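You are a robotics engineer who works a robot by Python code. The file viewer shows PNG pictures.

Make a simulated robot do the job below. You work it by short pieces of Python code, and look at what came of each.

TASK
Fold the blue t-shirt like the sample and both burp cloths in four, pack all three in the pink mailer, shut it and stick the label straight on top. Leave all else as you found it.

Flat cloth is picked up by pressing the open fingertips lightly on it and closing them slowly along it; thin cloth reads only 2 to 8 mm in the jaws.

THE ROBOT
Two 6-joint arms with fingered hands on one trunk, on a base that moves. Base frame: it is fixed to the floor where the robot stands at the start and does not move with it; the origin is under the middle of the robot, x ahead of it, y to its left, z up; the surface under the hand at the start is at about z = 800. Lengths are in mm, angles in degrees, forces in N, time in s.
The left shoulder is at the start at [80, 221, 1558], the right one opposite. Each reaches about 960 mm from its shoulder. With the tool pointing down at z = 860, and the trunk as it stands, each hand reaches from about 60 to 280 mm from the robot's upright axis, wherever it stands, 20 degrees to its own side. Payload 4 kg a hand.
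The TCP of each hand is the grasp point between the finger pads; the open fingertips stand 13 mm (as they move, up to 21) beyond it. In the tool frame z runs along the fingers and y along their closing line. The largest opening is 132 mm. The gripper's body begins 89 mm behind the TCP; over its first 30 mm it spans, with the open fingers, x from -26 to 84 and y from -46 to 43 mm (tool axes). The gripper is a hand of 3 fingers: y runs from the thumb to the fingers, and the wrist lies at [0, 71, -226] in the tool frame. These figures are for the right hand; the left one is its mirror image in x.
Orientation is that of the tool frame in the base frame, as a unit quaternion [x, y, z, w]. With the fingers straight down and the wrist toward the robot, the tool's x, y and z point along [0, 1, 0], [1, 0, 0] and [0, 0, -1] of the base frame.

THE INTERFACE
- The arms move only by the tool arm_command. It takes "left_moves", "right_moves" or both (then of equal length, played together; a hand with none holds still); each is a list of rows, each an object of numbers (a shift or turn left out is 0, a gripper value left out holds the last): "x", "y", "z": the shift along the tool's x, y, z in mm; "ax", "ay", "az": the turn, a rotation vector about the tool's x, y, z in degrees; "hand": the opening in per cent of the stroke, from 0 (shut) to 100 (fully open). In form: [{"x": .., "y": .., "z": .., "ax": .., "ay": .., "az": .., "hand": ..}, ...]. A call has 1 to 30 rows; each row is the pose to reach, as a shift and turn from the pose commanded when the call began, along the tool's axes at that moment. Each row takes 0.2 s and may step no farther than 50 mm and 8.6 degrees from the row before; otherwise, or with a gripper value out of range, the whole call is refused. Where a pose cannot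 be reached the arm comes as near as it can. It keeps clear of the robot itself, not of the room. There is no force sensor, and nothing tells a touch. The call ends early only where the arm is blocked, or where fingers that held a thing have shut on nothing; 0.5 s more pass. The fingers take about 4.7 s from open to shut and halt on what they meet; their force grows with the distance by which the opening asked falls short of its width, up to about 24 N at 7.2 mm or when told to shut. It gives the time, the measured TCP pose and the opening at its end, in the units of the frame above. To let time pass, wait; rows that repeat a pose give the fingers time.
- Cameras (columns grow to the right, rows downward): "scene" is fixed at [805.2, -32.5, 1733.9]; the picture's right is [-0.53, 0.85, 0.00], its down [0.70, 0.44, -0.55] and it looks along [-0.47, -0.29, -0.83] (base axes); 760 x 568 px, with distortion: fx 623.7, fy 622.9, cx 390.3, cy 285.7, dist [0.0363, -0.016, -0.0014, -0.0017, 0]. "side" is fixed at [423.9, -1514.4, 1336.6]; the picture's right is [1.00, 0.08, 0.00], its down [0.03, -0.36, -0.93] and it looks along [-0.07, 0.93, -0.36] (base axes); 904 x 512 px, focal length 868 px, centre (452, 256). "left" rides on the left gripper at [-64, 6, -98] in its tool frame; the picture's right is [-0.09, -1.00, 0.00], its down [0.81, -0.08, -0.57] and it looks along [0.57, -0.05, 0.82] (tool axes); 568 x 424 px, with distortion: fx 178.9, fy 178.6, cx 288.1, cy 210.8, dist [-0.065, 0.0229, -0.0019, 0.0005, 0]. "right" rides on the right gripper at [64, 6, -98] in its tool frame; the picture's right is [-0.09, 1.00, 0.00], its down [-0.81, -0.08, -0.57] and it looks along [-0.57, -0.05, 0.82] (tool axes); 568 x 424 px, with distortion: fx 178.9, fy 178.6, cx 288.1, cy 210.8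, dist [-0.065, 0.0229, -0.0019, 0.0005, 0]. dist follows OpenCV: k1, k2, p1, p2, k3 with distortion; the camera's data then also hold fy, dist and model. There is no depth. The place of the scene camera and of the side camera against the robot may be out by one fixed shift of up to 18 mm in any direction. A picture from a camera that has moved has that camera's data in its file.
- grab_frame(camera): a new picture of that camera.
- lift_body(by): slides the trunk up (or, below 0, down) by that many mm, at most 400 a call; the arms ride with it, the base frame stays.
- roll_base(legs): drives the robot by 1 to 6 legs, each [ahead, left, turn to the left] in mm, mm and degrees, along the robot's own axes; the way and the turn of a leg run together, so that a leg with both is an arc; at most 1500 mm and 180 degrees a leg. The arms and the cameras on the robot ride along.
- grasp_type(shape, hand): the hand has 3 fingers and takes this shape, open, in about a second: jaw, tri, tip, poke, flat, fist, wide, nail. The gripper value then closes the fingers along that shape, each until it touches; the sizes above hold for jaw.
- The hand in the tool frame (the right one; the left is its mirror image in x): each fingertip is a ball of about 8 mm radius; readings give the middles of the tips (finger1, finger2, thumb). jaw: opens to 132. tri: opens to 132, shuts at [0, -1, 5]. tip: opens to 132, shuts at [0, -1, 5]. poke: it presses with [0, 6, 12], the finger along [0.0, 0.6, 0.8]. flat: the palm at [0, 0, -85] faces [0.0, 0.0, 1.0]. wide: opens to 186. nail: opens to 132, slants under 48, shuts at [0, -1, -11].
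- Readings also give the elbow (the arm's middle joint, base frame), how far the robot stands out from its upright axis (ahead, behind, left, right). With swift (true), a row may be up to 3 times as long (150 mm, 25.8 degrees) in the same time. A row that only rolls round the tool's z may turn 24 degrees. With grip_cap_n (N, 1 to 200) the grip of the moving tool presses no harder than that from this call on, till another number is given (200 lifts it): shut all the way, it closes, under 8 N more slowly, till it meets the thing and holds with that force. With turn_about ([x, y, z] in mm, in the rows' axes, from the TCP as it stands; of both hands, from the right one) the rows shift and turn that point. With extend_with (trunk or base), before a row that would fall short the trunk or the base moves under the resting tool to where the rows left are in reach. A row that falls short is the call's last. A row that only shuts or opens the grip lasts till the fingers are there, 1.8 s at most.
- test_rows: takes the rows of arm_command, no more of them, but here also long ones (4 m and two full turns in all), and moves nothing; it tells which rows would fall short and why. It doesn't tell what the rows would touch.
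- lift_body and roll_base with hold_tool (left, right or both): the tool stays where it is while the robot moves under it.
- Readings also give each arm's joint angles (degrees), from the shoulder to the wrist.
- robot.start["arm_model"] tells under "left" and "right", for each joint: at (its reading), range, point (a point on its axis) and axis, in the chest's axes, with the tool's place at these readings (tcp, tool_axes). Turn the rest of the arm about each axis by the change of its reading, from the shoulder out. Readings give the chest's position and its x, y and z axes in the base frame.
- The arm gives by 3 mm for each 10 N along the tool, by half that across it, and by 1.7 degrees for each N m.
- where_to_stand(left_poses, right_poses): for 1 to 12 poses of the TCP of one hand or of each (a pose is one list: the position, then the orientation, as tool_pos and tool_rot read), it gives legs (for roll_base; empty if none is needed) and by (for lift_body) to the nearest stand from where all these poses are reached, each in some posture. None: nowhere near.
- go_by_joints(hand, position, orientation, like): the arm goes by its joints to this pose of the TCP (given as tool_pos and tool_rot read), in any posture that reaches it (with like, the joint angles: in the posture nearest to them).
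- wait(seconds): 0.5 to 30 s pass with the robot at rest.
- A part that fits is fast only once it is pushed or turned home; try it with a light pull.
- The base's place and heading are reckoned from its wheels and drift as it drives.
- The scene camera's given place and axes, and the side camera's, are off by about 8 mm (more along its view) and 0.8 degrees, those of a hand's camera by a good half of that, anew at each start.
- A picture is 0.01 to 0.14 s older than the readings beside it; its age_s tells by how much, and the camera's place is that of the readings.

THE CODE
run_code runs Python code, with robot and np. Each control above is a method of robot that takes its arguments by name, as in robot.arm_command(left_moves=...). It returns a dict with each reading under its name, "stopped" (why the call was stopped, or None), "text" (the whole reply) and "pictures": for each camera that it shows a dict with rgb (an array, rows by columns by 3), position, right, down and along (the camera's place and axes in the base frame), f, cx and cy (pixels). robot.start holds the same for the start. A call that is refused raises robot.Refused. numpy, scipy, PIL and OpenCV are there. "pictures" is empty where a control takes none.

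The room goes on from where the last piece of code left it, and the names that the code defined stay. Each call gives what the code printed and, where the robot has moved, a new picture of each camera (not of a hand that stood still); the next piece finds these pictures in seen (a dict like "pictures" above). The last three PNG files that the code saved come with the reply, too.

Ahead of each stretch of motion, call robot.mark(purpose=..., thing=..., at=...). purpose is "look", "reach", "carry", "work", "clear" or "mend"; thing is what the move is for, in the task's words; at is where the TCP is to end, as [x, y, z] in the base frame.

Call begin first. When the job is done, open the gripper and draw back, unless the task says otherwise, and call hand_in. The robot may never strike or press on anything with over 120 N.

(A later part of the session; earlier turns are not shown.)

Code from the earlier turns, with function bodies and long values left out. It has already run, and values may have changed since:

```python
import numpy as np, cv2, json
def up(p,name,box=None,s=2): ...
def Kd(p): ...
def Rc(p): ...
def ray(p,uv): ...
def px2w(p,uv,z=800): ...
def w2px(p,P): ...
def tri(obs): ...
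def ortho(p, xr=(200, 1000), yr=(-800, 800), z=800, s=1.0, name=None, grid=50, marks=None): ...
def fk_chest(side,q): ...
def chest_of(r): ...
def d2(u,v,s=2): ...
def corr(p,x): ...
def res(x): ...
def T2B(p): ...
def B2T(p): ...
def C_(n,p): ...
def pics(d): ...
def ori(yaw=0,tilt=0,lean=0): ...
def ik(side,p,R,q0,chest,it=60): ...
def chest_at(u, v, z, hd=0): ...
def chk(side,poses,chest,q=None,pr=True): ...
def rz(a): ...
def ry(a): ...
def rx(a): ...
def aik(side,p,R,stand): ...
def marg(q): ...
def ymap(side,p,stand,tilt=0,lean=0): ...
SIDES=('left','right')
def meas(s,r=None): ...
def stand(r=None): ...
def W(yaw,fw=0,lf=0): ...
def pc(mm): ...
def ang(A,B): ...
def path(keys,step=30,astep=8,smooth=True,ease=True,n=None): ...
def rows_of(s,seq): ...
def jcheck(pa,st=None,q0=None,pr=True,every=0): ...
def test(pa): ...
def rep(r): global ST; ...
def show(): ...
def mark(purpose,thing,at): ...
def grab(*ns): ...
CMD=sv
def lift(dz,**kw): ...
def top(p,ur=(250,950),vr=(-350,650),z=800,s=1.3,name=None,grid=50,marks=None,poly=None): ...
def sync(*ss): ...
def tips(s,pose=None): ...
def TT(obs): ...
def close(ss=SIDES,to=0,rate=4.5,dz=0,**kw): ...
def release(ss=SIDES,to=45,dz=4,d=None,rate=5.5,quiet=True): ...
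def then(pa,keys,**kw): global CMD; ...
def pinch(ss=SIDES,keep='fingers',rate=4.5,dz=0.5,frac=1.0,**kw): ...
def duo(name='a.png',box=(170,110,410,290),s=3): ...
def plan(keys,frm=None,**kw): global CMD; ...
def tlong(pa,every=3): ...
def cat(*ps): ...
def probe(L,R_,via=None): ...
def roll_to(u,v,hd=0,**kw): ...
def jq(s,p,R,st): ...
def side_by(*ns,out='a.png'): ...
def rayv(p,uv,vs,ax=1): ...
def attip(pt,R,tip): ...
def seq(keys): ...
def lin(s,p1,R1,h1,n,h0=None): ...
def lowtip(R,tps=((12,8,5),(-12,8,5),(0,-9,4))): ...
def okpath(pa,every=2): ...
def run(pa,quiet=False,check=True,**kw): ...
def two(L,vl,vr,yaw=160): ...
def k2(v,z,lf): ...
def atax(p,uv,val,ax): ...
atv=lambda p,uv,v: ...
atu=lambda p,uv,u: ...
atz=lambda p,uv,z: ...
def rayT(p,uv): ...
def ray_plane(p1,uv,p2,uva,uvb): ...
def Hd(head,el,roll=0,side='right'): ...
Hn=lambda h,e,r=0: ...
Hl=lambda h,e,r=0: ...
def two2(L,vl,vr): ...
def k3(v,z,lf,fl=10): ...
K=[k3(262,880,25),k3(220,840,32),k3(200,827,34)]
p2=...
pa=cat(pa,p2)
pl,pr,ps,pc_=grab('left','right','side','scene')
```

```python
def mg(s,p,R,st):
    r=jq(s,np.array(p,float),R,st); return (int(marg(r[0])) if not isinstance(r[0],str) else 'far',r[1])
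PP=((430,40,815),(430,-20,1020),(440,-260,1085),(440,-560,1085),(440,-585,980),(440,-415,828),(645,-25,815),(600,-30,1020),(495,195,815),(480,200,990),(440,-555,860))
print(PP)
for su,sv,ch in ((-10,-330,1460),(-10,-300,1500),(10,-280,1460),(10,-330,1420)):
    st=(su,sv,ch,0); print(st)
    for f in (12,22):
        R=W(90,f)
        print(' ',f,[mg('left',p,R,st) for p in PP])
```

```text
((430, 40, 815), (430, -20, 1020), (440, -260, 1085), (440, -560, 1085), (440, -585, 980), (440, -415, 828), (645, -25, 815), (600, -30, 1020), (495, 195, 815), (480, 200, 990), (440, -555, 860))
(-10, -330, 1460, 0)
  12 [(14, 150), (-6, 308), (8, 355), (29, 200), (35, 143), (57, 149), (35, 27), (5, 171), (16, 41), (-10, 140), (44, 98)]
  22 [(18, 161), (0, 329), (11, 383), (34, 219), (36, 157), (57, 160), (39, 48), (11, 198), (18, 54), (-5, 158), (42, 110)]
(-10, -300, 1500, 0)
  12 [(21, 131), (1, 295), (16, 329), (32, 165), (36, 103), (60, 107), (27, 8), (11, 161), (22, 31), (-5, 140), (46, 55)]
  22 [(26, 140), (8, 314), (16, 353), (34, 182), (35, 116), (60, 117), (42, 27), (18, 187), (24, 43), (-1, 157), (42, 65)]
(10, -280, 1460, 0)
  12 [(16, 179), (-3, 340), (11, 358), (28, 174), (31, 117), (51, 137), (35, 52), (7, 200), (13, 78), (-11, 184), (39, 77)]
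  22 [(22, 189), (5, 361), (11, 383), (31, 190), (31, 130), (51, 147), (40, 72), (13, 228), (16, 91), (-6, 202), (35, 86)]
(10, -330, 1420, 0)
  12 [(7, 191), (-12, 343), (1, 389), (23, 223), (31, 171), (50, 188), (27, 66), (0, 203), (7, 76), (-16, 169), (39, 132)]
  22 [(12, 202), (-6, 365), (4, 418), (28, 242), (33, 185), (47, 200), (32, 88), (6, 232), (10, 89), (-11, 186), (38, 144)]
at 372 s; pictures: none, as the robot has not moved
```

```python
s0=stand(); tgt=np.array([0,-290,1500.]); d=tgt-np.array(s0[:3])
RP=Hn(10,-40)
print(jq('right',np.array([360,-770,1090.]),RP,(0,-290,1500,0)))
mark('reach','blue t-shirt',[430,45,960])
pa=path({'left':[(np.array([430,330+s0[1]-30,915.])-[d[0],0,0],W(90,22),pc(50)),(np.array([430,45,965.])-d,W(90,22),pc(60))],
         'right':[((440,-20,985),W(-90,28),None),(np.array([360,-770,1090.])-d,RP,pc(40))]},step=32)
jcheck(pa); run(pa,quiet=True); lift(90); roll_to(0,-290,0)
pl,pr,ps,pc_=grab('left','right','side','scene')
top(pl,(320,540),(-170,100),825,3,'tl.png'); top(pc_,(320,540),(-170,100),825,3,'tc.png'); side_by('tl.png','tc.png',out='t.png')
```

```text
(array([  71.,    2.,  113.,   72., -135.,   35.]), 259)
left 17 rows; reach margin 262 joint margin 6 (row 10) max jump 8 end [  35.   -9.  113.   47. -108.   61.]
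right 17 rows; reach margin 191 joint margin -19 (row 16) max jump 7 end [  72.    2.  113.   72. -135.   35.]
NOT RUN [0, 2, 4, 6, 8, 10, 12, 14, 16] right hand would fall short: row 7, 8, 9 (row 7: joint 5 at its end (1 is at the shoulder); short by 48.0 mm and 4.0 degrees; no clear posture reaches the last pose from here; it does with the base -100.0 mm ahead and 0.0 to the left and the trunk moved by 150.0; it does with the tool turned by [-15.0, -20.0, -16.0] degrees about the base axes; with extend_with the robot looks for a place from which the rows are in reach)
left 
Traceback (most recent call last):
  File "code130", line 7, in <module>
    jcheck(pa); run(pa,quiet=True); lift(90); roll_to(0,-290,0)
                ~~~^^^^^^^^^^^^^^^
  File "code67", line 11, in run
    if check and not okpath(pa): raise RuntimeError('path not in reach')
                                 ^^^^^^^^^^^^^^^^^^^^^^^^^^^^^^^^^^^^^^^
RuntimeError: path not in reach
at 372 s; pictures: scene, side
```

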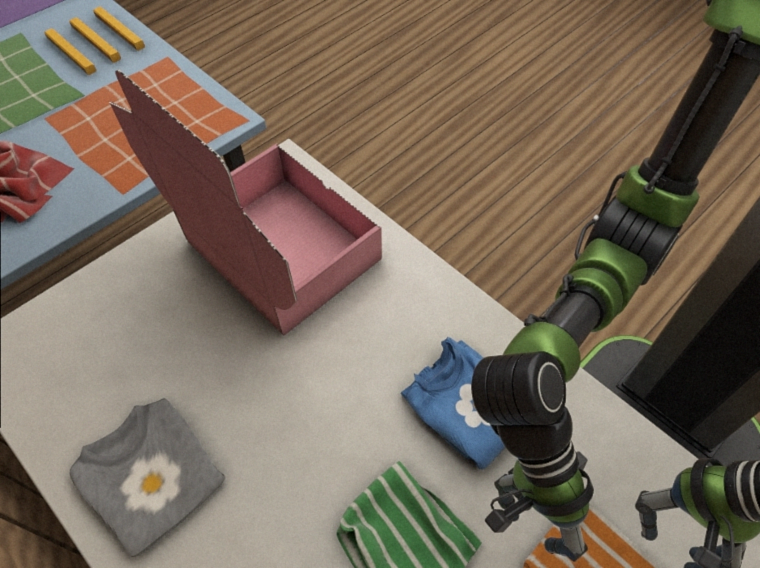

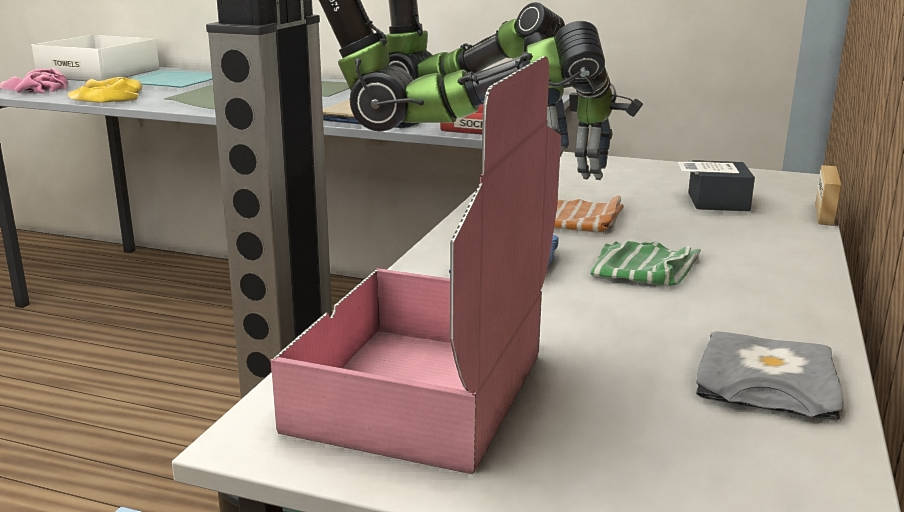

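```python
best=[]
for y in (-120,-140,-160):
    for f,l in ((20,0),(30,0),(25,-15)):
        print(y,f,l,jq('right',np.array([410,-770,1060.]),W(y,f,l),(0,-290,1500,0)))
```

```text
-120 20 0 (array([  56.,    5.,  114.,   59., -115.,   86.]), 265)
-120 30 0 (array([  60.,    1.,  114.,   65., -111.,   78.]), 267)
-120 25 -15 (array([  53.,   -4.,  123.,   49., -104.,   76.]), 311)
-140 20 0 (array([  57.,    1.,  117.,   58., -102.,  100.]), 281)
-140 30 0 (array([ 61.,  -3., 117.,  67., -98.,  92.]), 279)
-140 25 -15 (array([ 54.,  -8., 125.,  51., -91.,  89.]), 321)
-160 20 0 (array([ 56.,  -3., 120.,  54., -90., 115.]), 298)
-160 30 0 (array([ 61.,  -7., 120.,  64., -85., 107.]), 294)
-160 25 -15 (array([ 53., -12., 127.,  49., -76., 103.]), 331)
at 372 s; pictures: none, as the robot has not moved
```

```python
RP=W(-150,22,-5)
pa=path({'left':[(np.array([430,330+s0[1]-30,915.])-[d[0],0,0],W(90,22),pc(50)),(np.array([430,45,965.])-d,W(90,22),pc(60))],
         'right':[((450,-20,975),W(-125,18),None),(np.array([410,-775,1070.])-d,RP,pc(40))]},step=32)
jcheck(pa); run(pa,quiet=True); lift(90); roll_to(0,-290,0)
pl,pr,ps,pc_=grab('left','right','side','scene')
top(pl,(320,540),(-170,100),825,3,'tl.png'); top(pc_,(320,540),(-170,100),825,3,'tc.png'); side_by('tl.png','tc.png',out='t.png'); top(pr,(280,600),(-680,-290),891,2,'tb.png')
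```

```text
left 17 rows; reach margin 262 joint margin 6 (row 11) max jump 8 end [  35.   -9.  113.   47. -108.   61.]
right 17 rows; reach margin 191 joint margin 17 (row 10) max jump 6 end [ 57.  -3. 122.  55. -94. 105.]
t 377.6 stopped None stand [-4.0500e+01  2.1610e+02  1.4992e+03  2.0000e-01]
left [388.4 550.  964.4] err [-1.1 -1.1 -0.3] 0.3deg w 58.9 [[-12.1, 37.2, 5.2], [12.1, 37.5, 4.6], [-0.5, -39.0, 3.5]] [  35.   -8.  113.   47. -108.   61.]
right [ 369.2 -269.1 1070.2] err [-0.4 -0.1  0.5] 0.3deg w 39.7 [[11.8, 28.0, 5.1], [-11.9, 27.4, 4.6], [-0.4, -29.0, 4.1]] [ 56.  -2. 122.  55. -94. 105.]
t 380.9 stopped None stand [-4.1000e+00 -2.8190e+02  1.4992e+03 -2.0000e-01]
left [428.4  50.4 964.6] err [-1.1 -1.1 -0.3] 0.3deg w 58.9 [[-12.1, 37.2, 5.2], [12.1, 37.5, 4.6], [-0.5, -39.0, 3.5]] [  35.   -8.  113.   47. -108.   61.]
right [ 404.1 -768.7 1071.8] err [-0.4 -0.1  0.5] 0.3deg w 39.7 [[11.8, 28.0, 5.1], [-11.9, 27.4, 4.6], [-0.4, -29.0, 4.1]] [ 57.  -2. 122.  55. -94. 105.]
at 381 s; pictures: scene, right, left, side, t.png, tb.png
```

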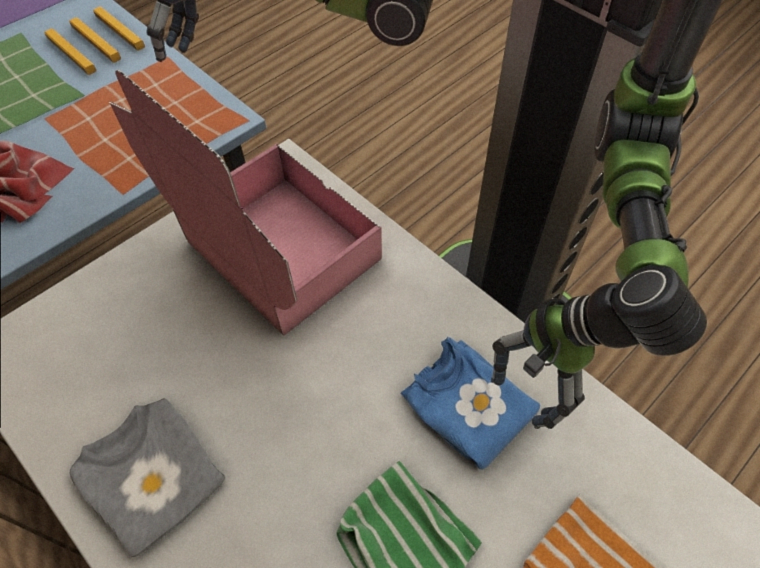

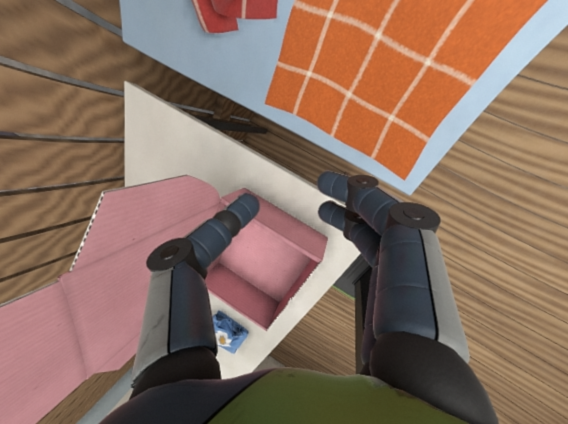

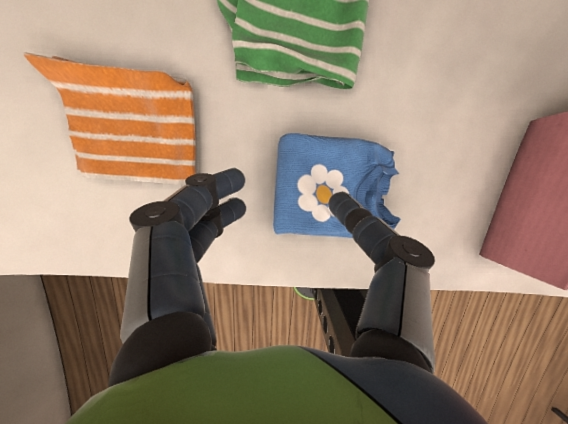

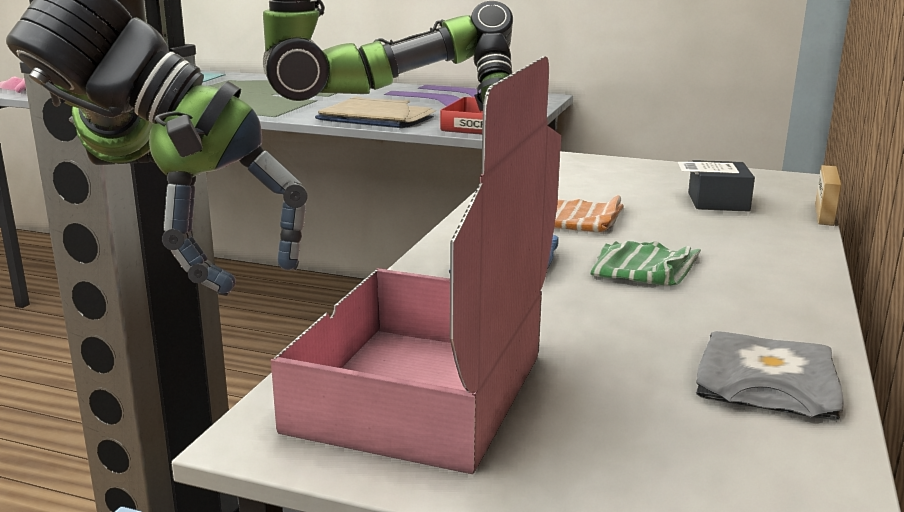

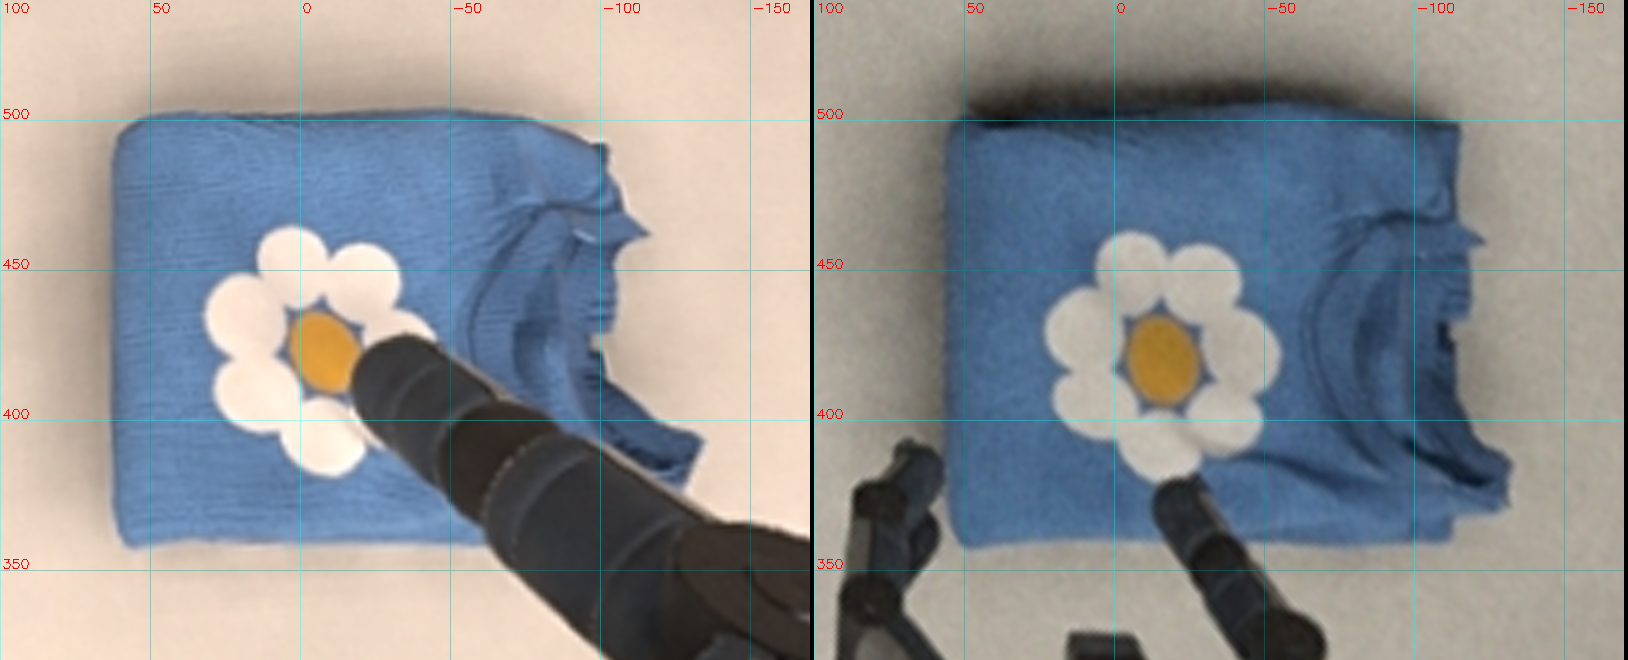

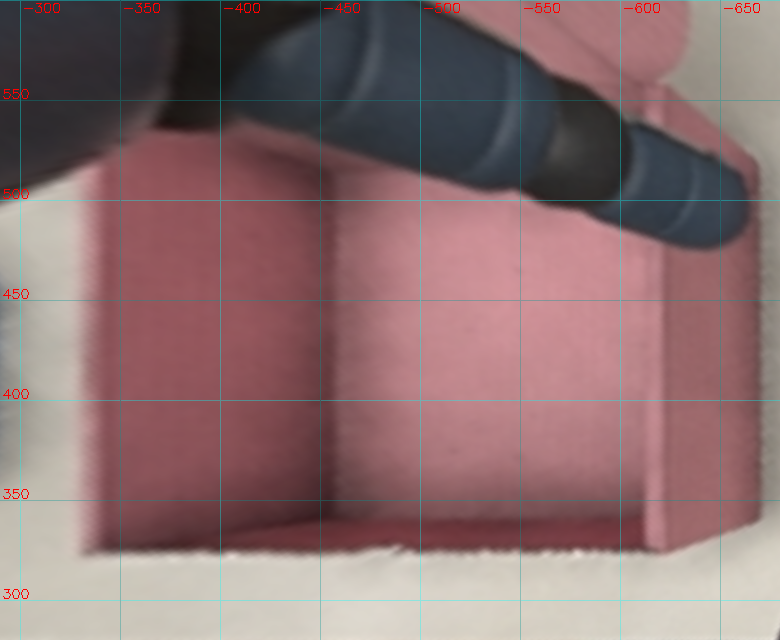

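```python
mark('reach','blue t-shirt',[430,50,821])
RL=W(90,17)
pa=path({'left':[((430,51,875),RL,pc(42)),((430,51,820.5),RL,None)]},step=22)
jcheck(pa); run(pa)
pl,=grab('left'); up(pl,'r0.png',(130,70,450,310),2.6)
mark('work','blue t-shirt',[430,36,821])
pinch(['left'],keep='thumb',frac=0.75,dz=-1)
pl,=grab('left'); up(pl,'r1.png',(130,70,450,310),2.6); side_by('r0.png','r1.png',out='t.png')
```

```text
left 8 rows; reach margin 147 joint margin 9 (row 0) max jump 4 end [ 33.  -5.  87.  42. -93.  49.]
t 383.0 stopped None stand [-4.0000e+00 -2.8220e+02  1.4993e+03 -3.0000e-01]
left [429.   47.8 821.9] err [-1.  -3.2  1.4] 0.3deg w 42.2 [[-12.3, 28.9, 5.9], [11.6, 27.8, 5.0], [-0.3, -29.9, 3.8]] [ 33.  -5.  87.  42. -93.  49.]
right [ 404.2 -770.7 1071. ] err [-0.3 -2.2 -0.3] 0.3deg w 39.7 [[11.8, 28.0, 5.1], [-11.9, 27.4, 4.6], [-0.4, -29.0, 4.1]] [ 57.  -2. 122.  55. -94. 105.]
t 385.2 stopped None stand [-4.0000e+00 -2.8220e+02  1.4992e+03 -2.0000e-01]
left [428.9  32.4 820.6] err [-1.1 -2.9  1.1] 0.2deg w 14.3 [[-12.3, 8.4, 3.2], [12.4, 10.0, 2.3], [0.1, -7.3, -1.0]] [ 30.  -6.  88.  42. -92.  51.]
right [ 404.3 -770.7 1071. ] err [-0.2 -2.1 -0.3] 0.3deg w 39.7 [[11.8, 28.0, 5.1], [-11.9, 27.4, 4.6], [-0.4, -29.0, 4.1]] [ 57.  -2. 122.  55. -94. 105.]
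at 385 s; pictures: scene, left, side, t.png
```

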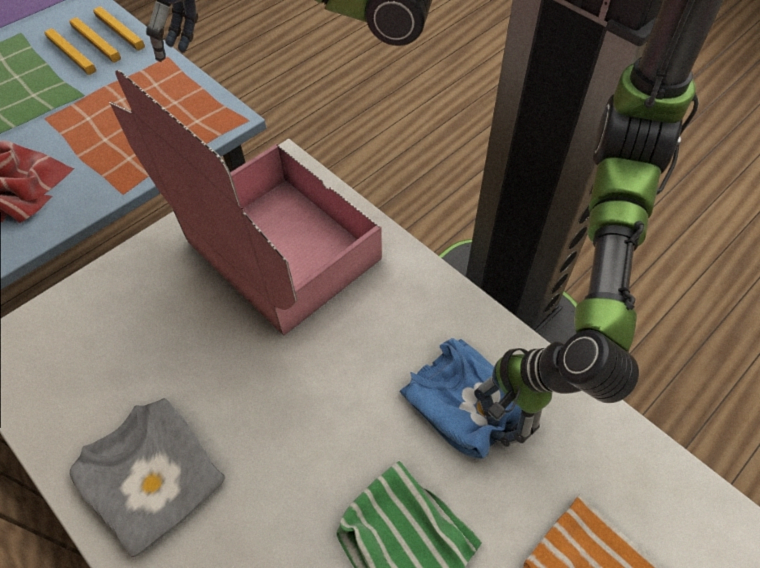

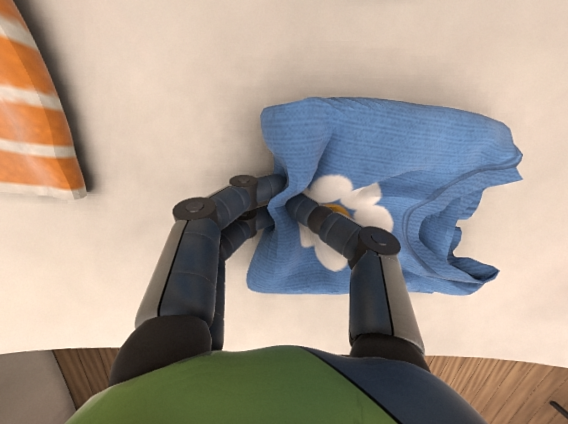

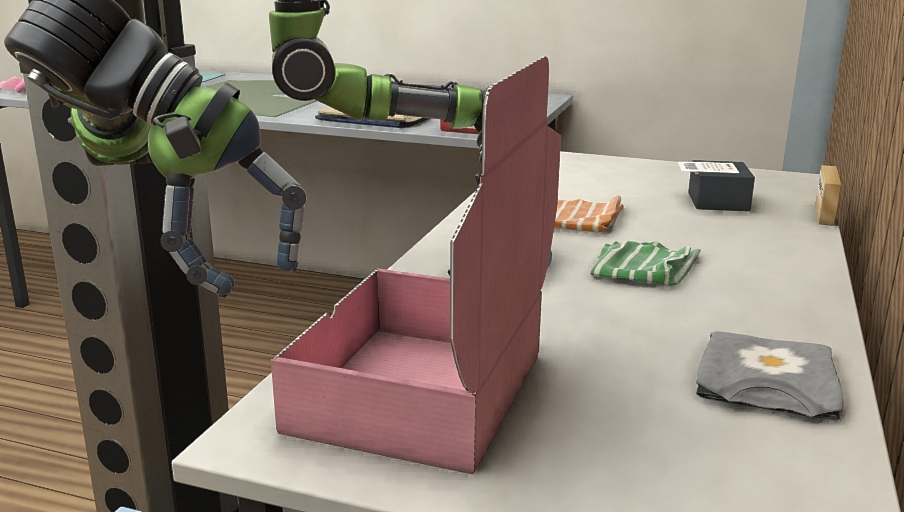

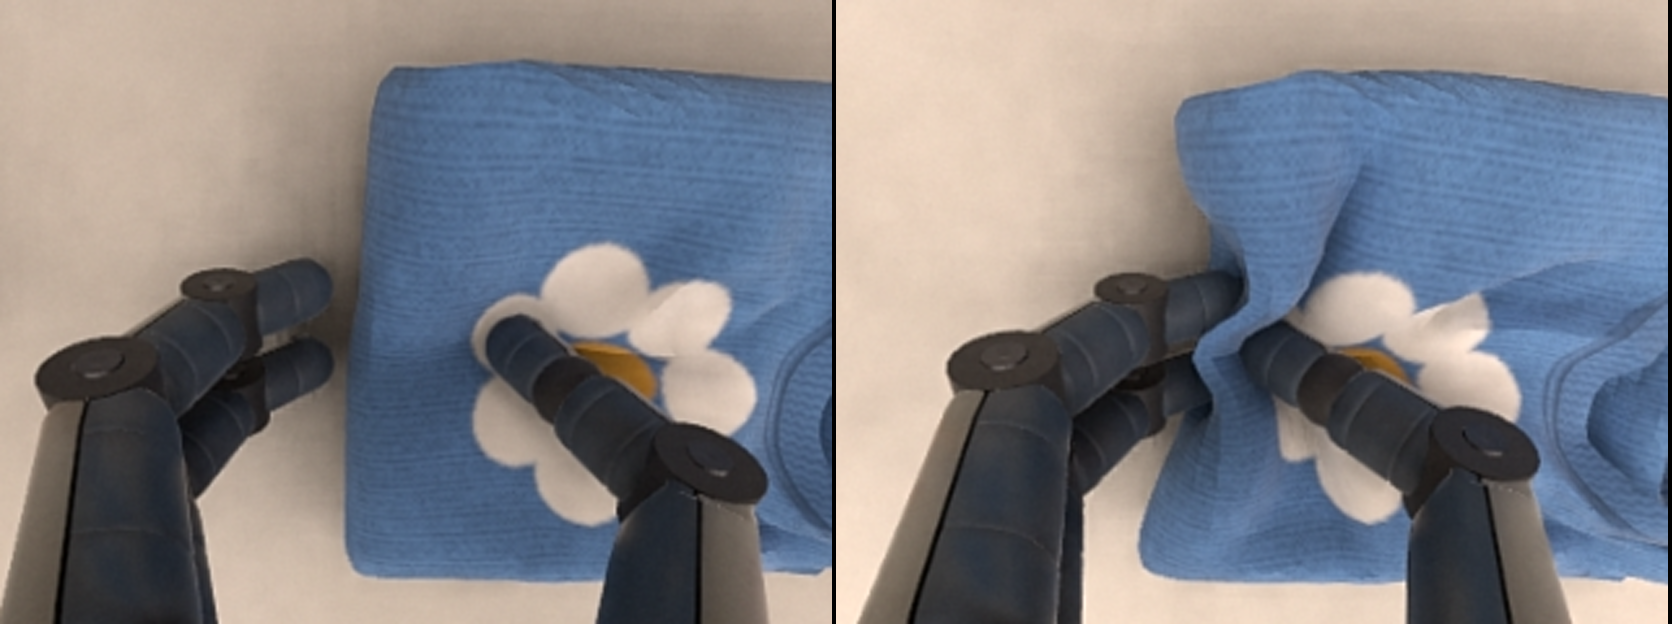

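```python
mark('carry','blue t-shirt',[436,-130,1040])
pa=path({'left':[((430,28,850),RL,None),((432,-30,950),RL,None),((436,-130,1045),W(90,18),None)]},step=20)
jcheck(pa); run(pa)
pl,pr,ps,pc_=grab('left','right','side','scene'); up(pl,'l.png',(150,70,450,330),3); up(pc_,'c.png',(380,230,560,420),4); side_by('l.png','c.png',out='t.png'); up(ps,'s.png',(400,60,600,300),3); up(pr,'r.png',(130,280,290,410),6); side_by('s.png','r.png',out='t2.png')
```

```text
left 16 rows; reach margin 159 joint margin 16 (row 9) max jump 4 end [  1. -10. 130.  41. -99.  97.]
t 389.8 stopped None stand [-4.0000e+00 -2.8220e+02  1.4992e+03 -3.0000e-01]
left [ 434.4 -131.7 1045.4] err [-1.6 -1.7  0.4] 0.4deg w 13.6 [[-12.3, 8.4, 3.2], [12.4, 10.0, 2.3], [0.1, -7.3, -1.0]] [  1. -10. 130.  41. -99.  97.]
right [ 404.4 -771.  1070.8] err [-0.1 -2.4 -0.5] 0.3deg w 39.7 [[11.8, 28.0, 5.1], [-11.9, 27.4, 4.6], [-0.4, -29.0, 4.1]] [ 57.  -2. 122.  55. -94. 105.]
at 392 s; pictures: scene, left, side, t.png, t2.png
```

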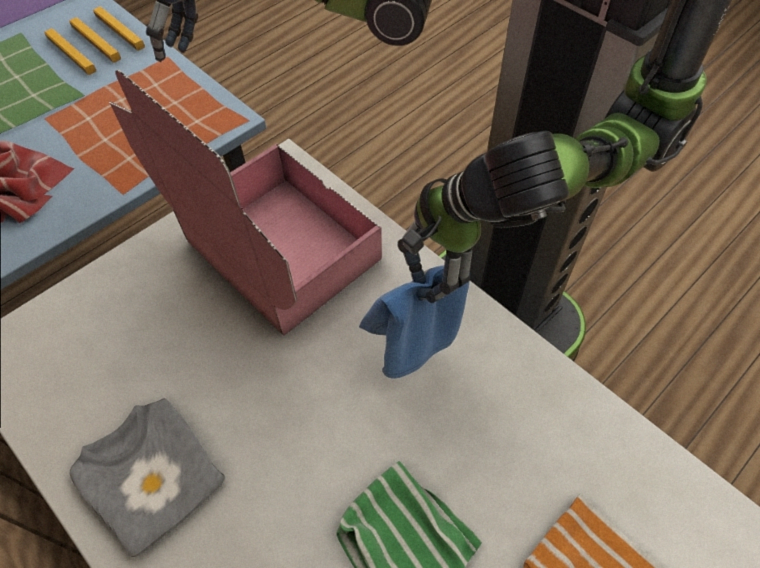

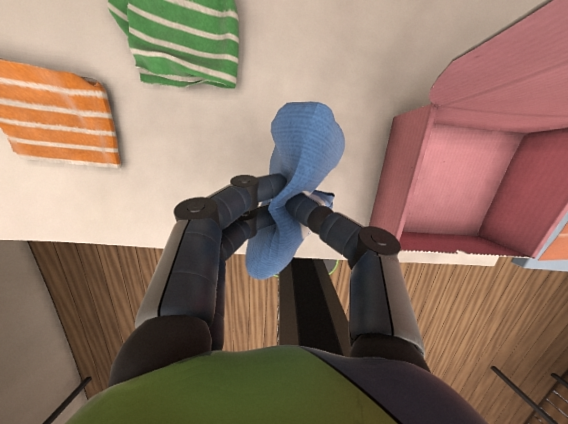

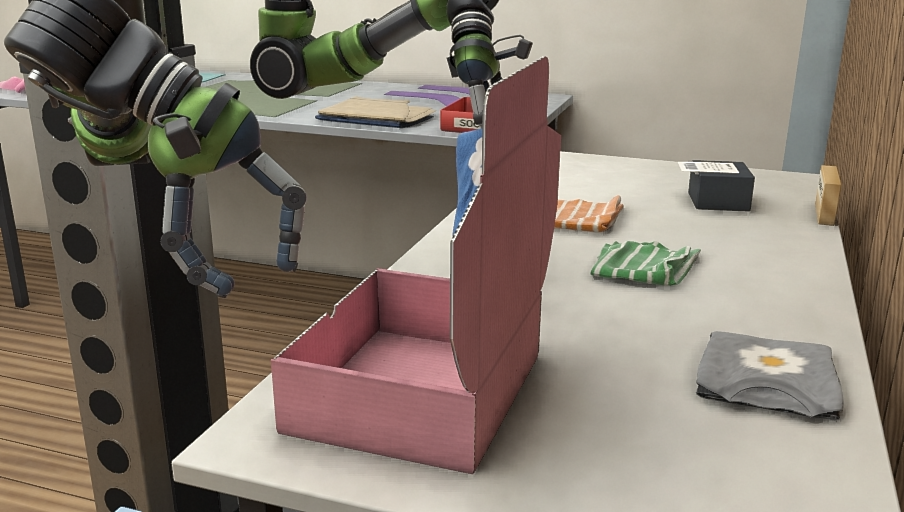

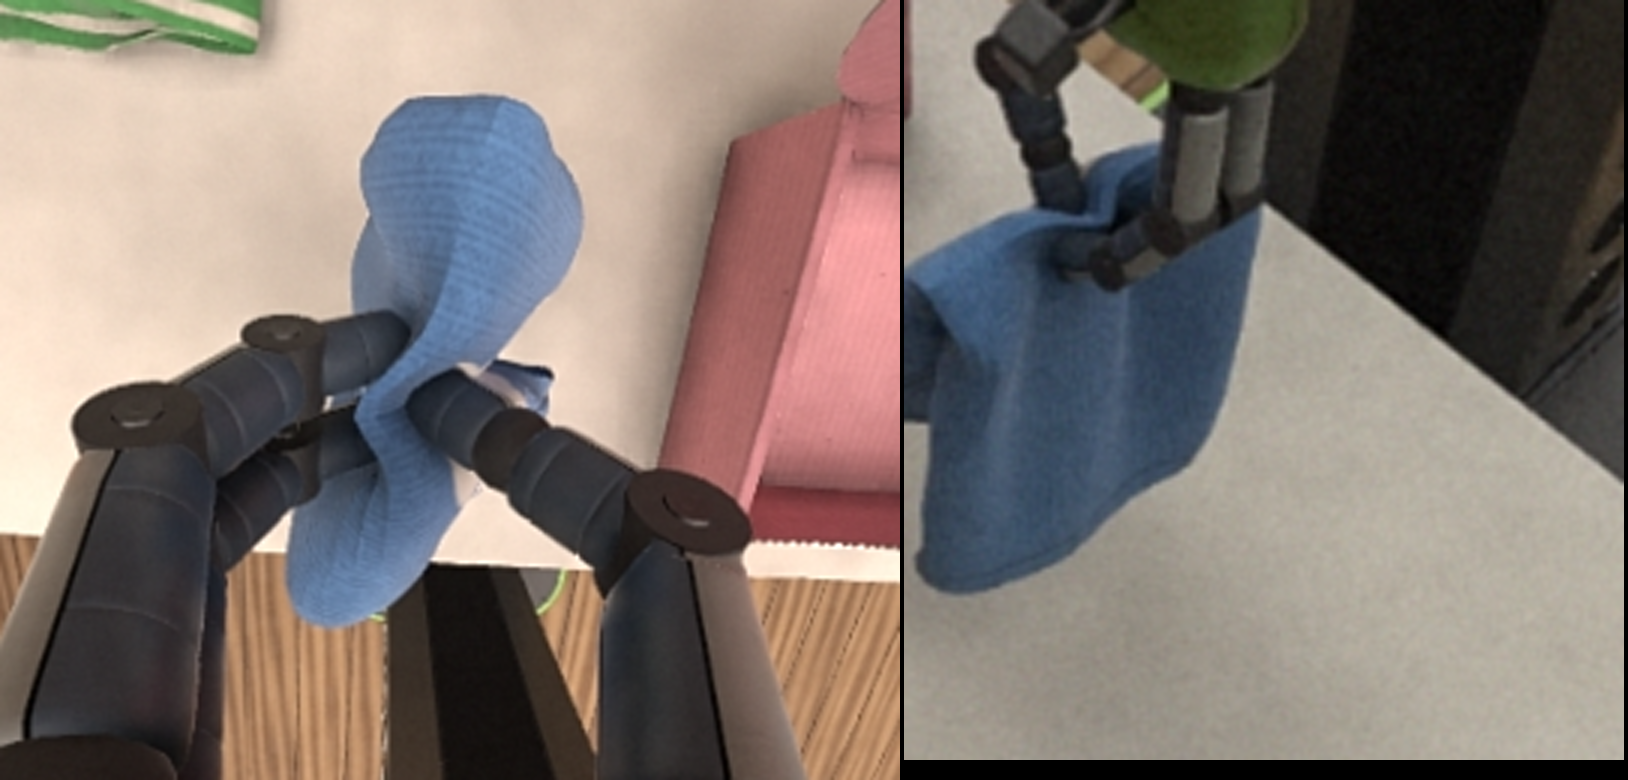

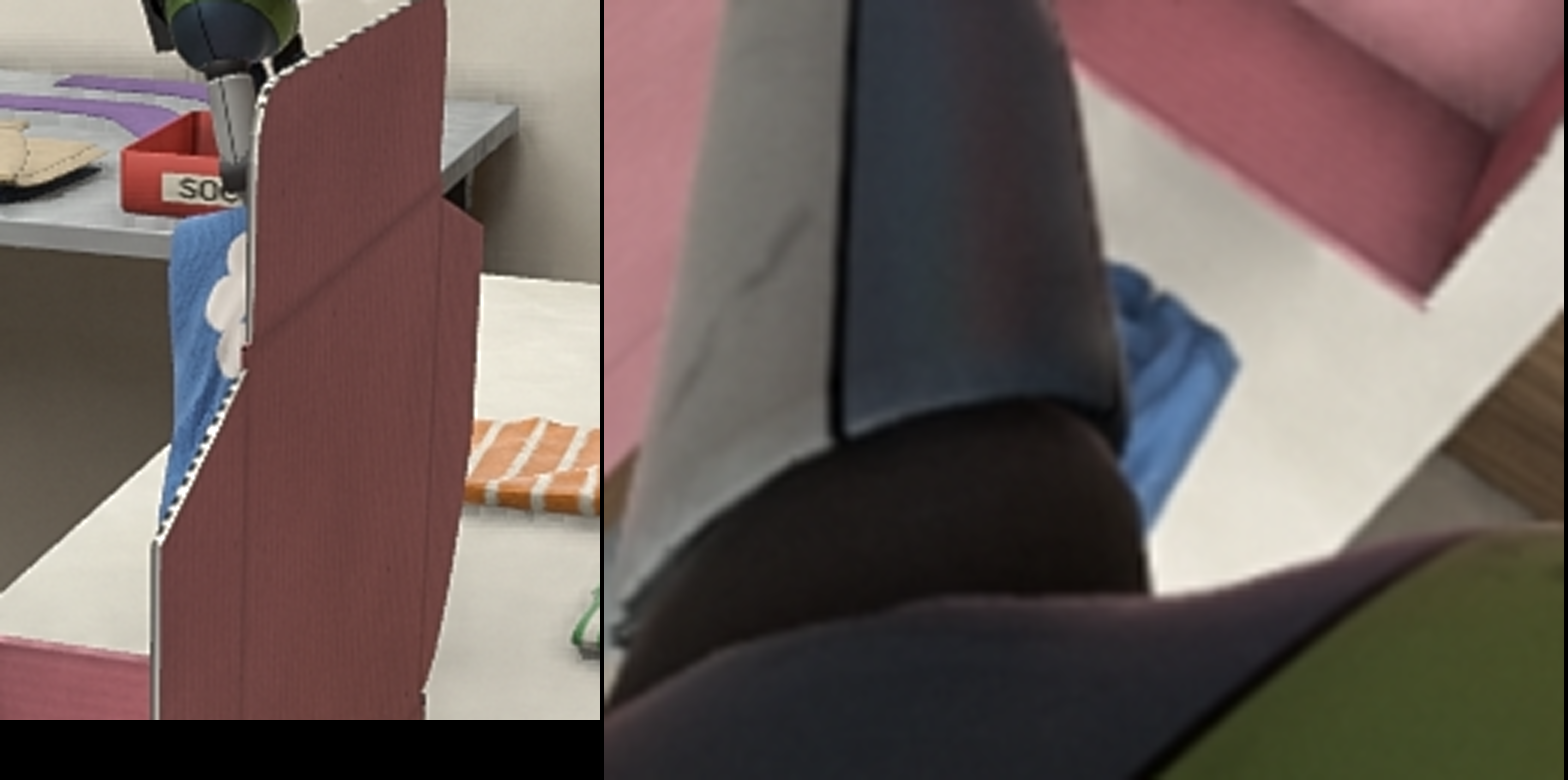

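```python
print(TT([(pc_,(387,376)),(pr,(214,324))]),TT([(pc_,(452,346)),(pr,(236,340))]))
for uv in ((387,376),(420,362),(452,346),(360,326)): print(uv,atv(pc_,uv,-145),atv(pc_,uv,-190))
print(TT([(pl,(334,195)),(pr,(236,340))]))
top(pl,(280,600),(-680,-290),891,2,'tb.png')
```

```text
(array([ 484.2, -137.8,  853.5]), [18.0, 18.0]) (array([ 379.8, -107.6,  844.1]), [7.2, 7.2])
(387, 376) [ 498.  -145.   839.6] [ 455.5 -190.   711.9]
(420, 362) [ 420.2 -145.   780.9] [ 366.5 -190.   644.8]
(452, 346) [ 333.  -145.   725.2] [ 266.8 -190.   581.2]
(360, 326) [ 543.6 -145.  1049.4] [ 507.5 -190.   951.7]
(array([ 395.9, -211.3,  891.3]), [20.0, 20.0])
at 392 s; pictures: tb.png
```

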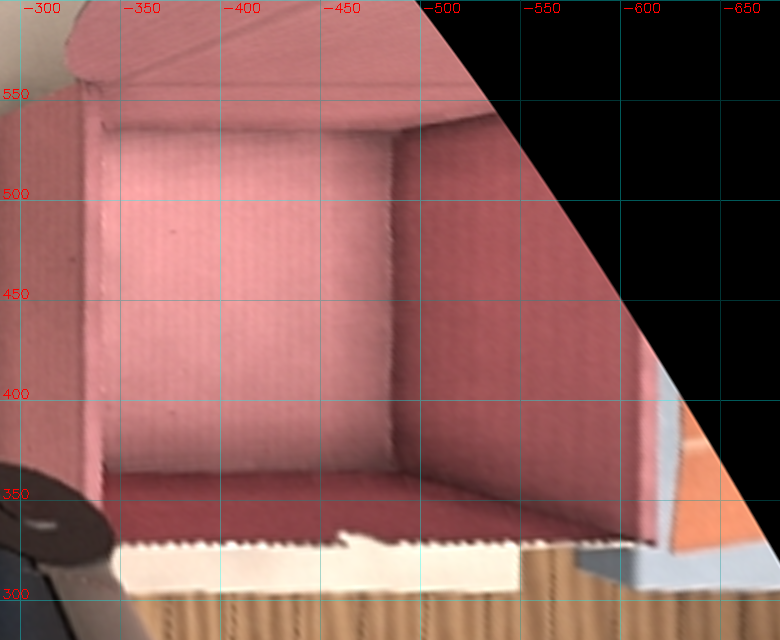

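```python
mark('carry','blue t-shirt',[441,-422,828])
RL=W(90,17); rp=CMD['right'][0]
KL=[((440,-260,1098),RL,None),((441,-560,1098),RL,None),((441,-664,1080),RL,None),((441,-660,1040),W(90,17,-4),None),((441,-600,1008),W(90,17,-12),None),((441,-530,958),W(90,17,-18),None)]
KR=[((395,-800,1080),None,None),((375,-885,1090),None,None)]+[((375,-885,1090),None,None)]*4
p1=path({'left':KL[:3],'right':KR[:3]},step=30); p2=plan({'left':KL[3:],'right':KR[3:]},frm=p1,step=16)
pa=cat(p1,p2); jcheck(pa); run(pa)
pl,pr,ps,pc_=grab('left','right','side','scene'); up(ps,'s.png',(240,120,560,440),3)
```

```text
left 34 rows; reach margin 78 joint margin 15 (row 2) max jump 8 end [-47.  10.  87.  36. -47. 118.]
right 34 rows; reach margin 240 joint margin 14 (row 15) max jump 1 end [  68.   11.  109.   60. -102.  100.]
t 401.3 stopped None stand [-4.0000e+00 -2.8220e+02  1.4992e+03 -3.0000e-01]
left [ 439.  -532.   959.9] err [-2.  -2.   1.9] 0.1deg w 11.2 [[-12.3, 8.4, 3.2], [12.4, 10.0, 2.3], [-0.5, -7.1, -0.7]] [-48.  10.  88.  36. -47. 119.]
right [ 375.9 -887.5 1089.7] err [ 0.9 -2.5 -0.3] 0.3deg w 39.7 [[11.8, 28.0, 5.1], [-11.9, 27.4, 4.6], [-0.4, -29.0, 4.1]] [  68.   12.  108.   60. -103.  100.]
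at 402 s; pictures: scene, right, left, side, s.png
```

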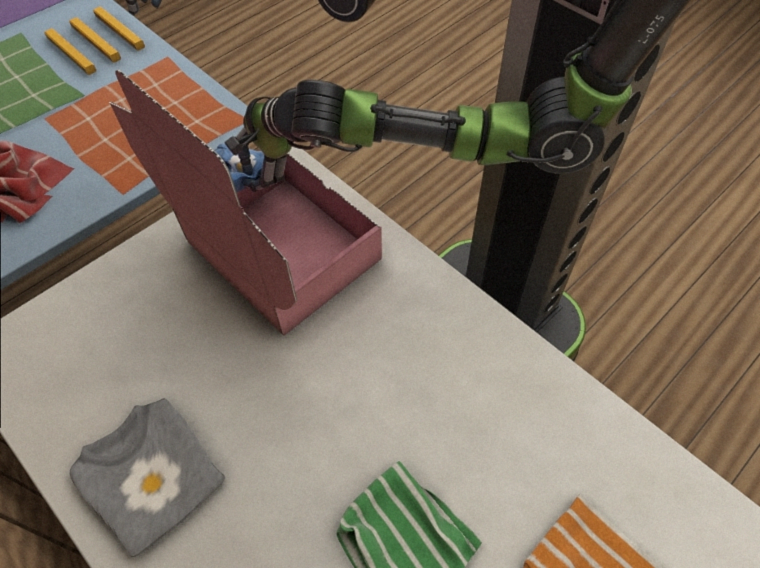

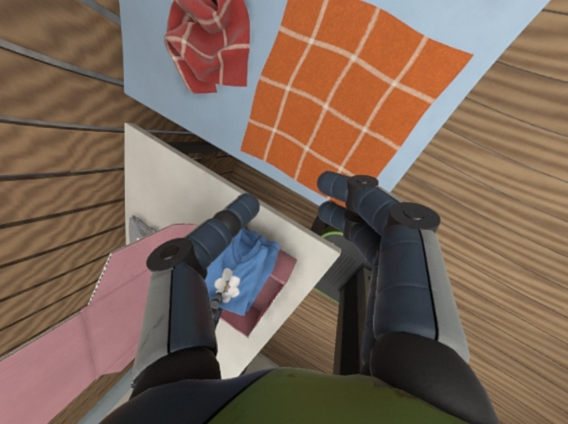

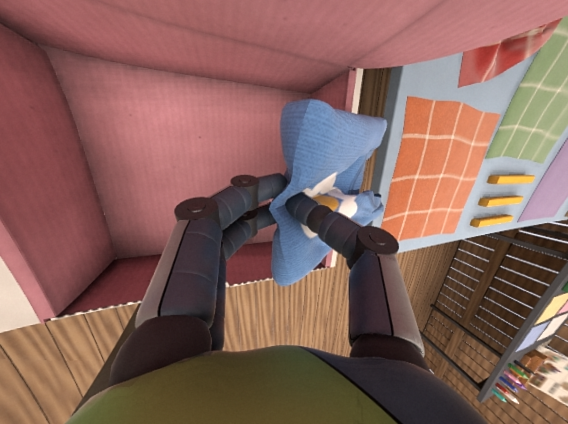

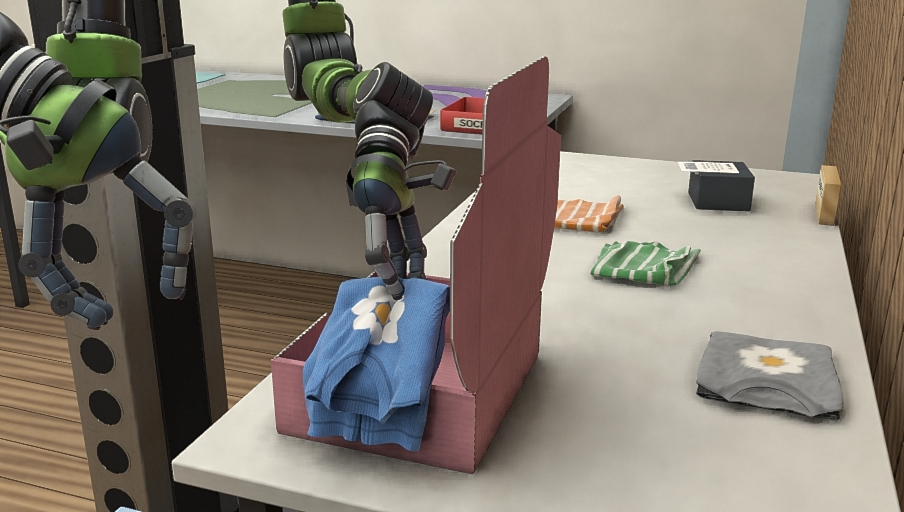

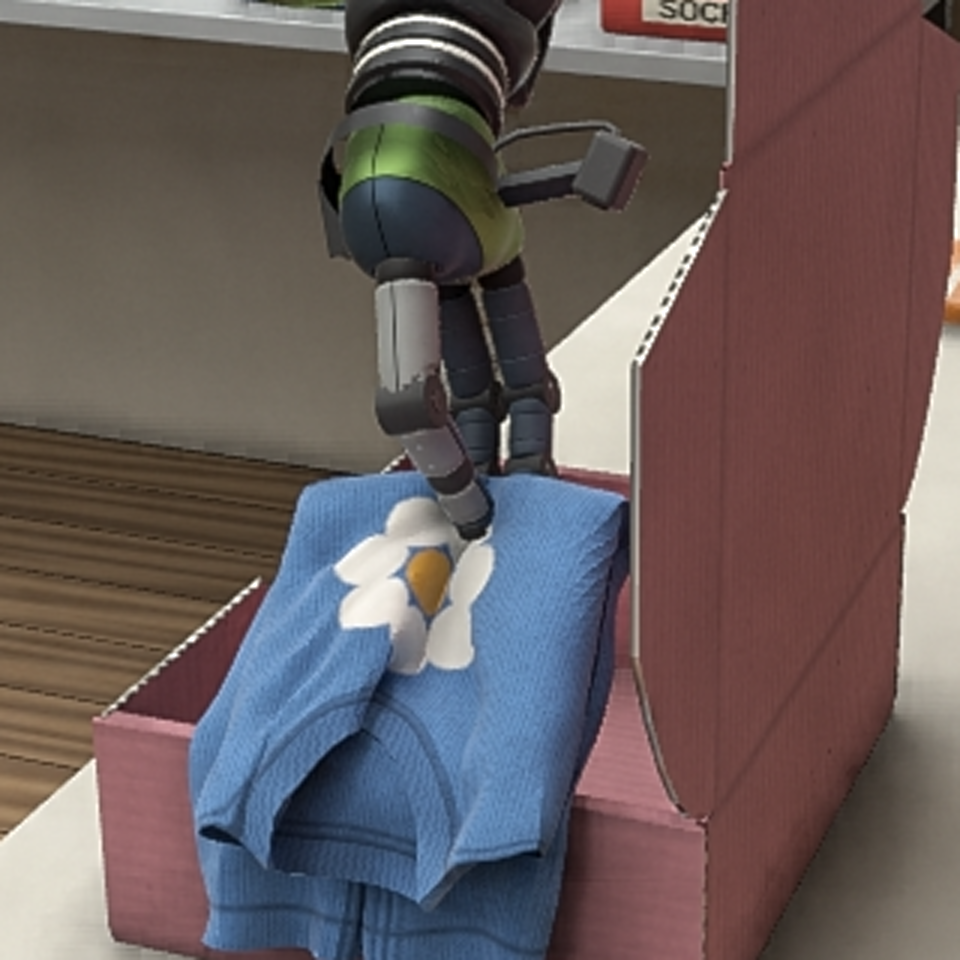

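```python
KL=[((441,-480,920),W(90,17,-18),None),((441,-440,885),W(90,17,-15),None),((441,-420,852),W(90,17,-12),None),((441,-416,828),W(90,17,-10),None)]
pa=path({'left':KL},step=14); run(pa)
pl,pr,ps,pc_=grab('left','right','side','scene'); up(ps,'s.png',(240,220,560,440),3); up(pl,'l.png',(130,40,568,330),2.2)
```

```text
t 405.3 stopped None stand [-4.0000e+00 -2.8220e+02  1.4992e+03 -2.0000e-01]
left [ 438.5 -418.7  829.6] err [-2.5 -2.7  1.6] 0.3deg w 11.2 [[-12.3, 8.4, 3.2], [12.4, 10.0, 2.3], [-0.5, -7.1, -0.7]] [-40.   3.  77.  43. -42. 100.]
right [ 375.7 -887.3 1089.6] err [ 0.7 -2.3 -0.4] 0.3deg w 39.7 [[11.8, 28.0, 5.1], [-11.9, 27.4, 4.6], [-0.4, -29.0, 4.1]] [  68.   12.  108.   60. -103.  100.]
at 405 s; pictures: scene, left, side, s.png, l.png
```

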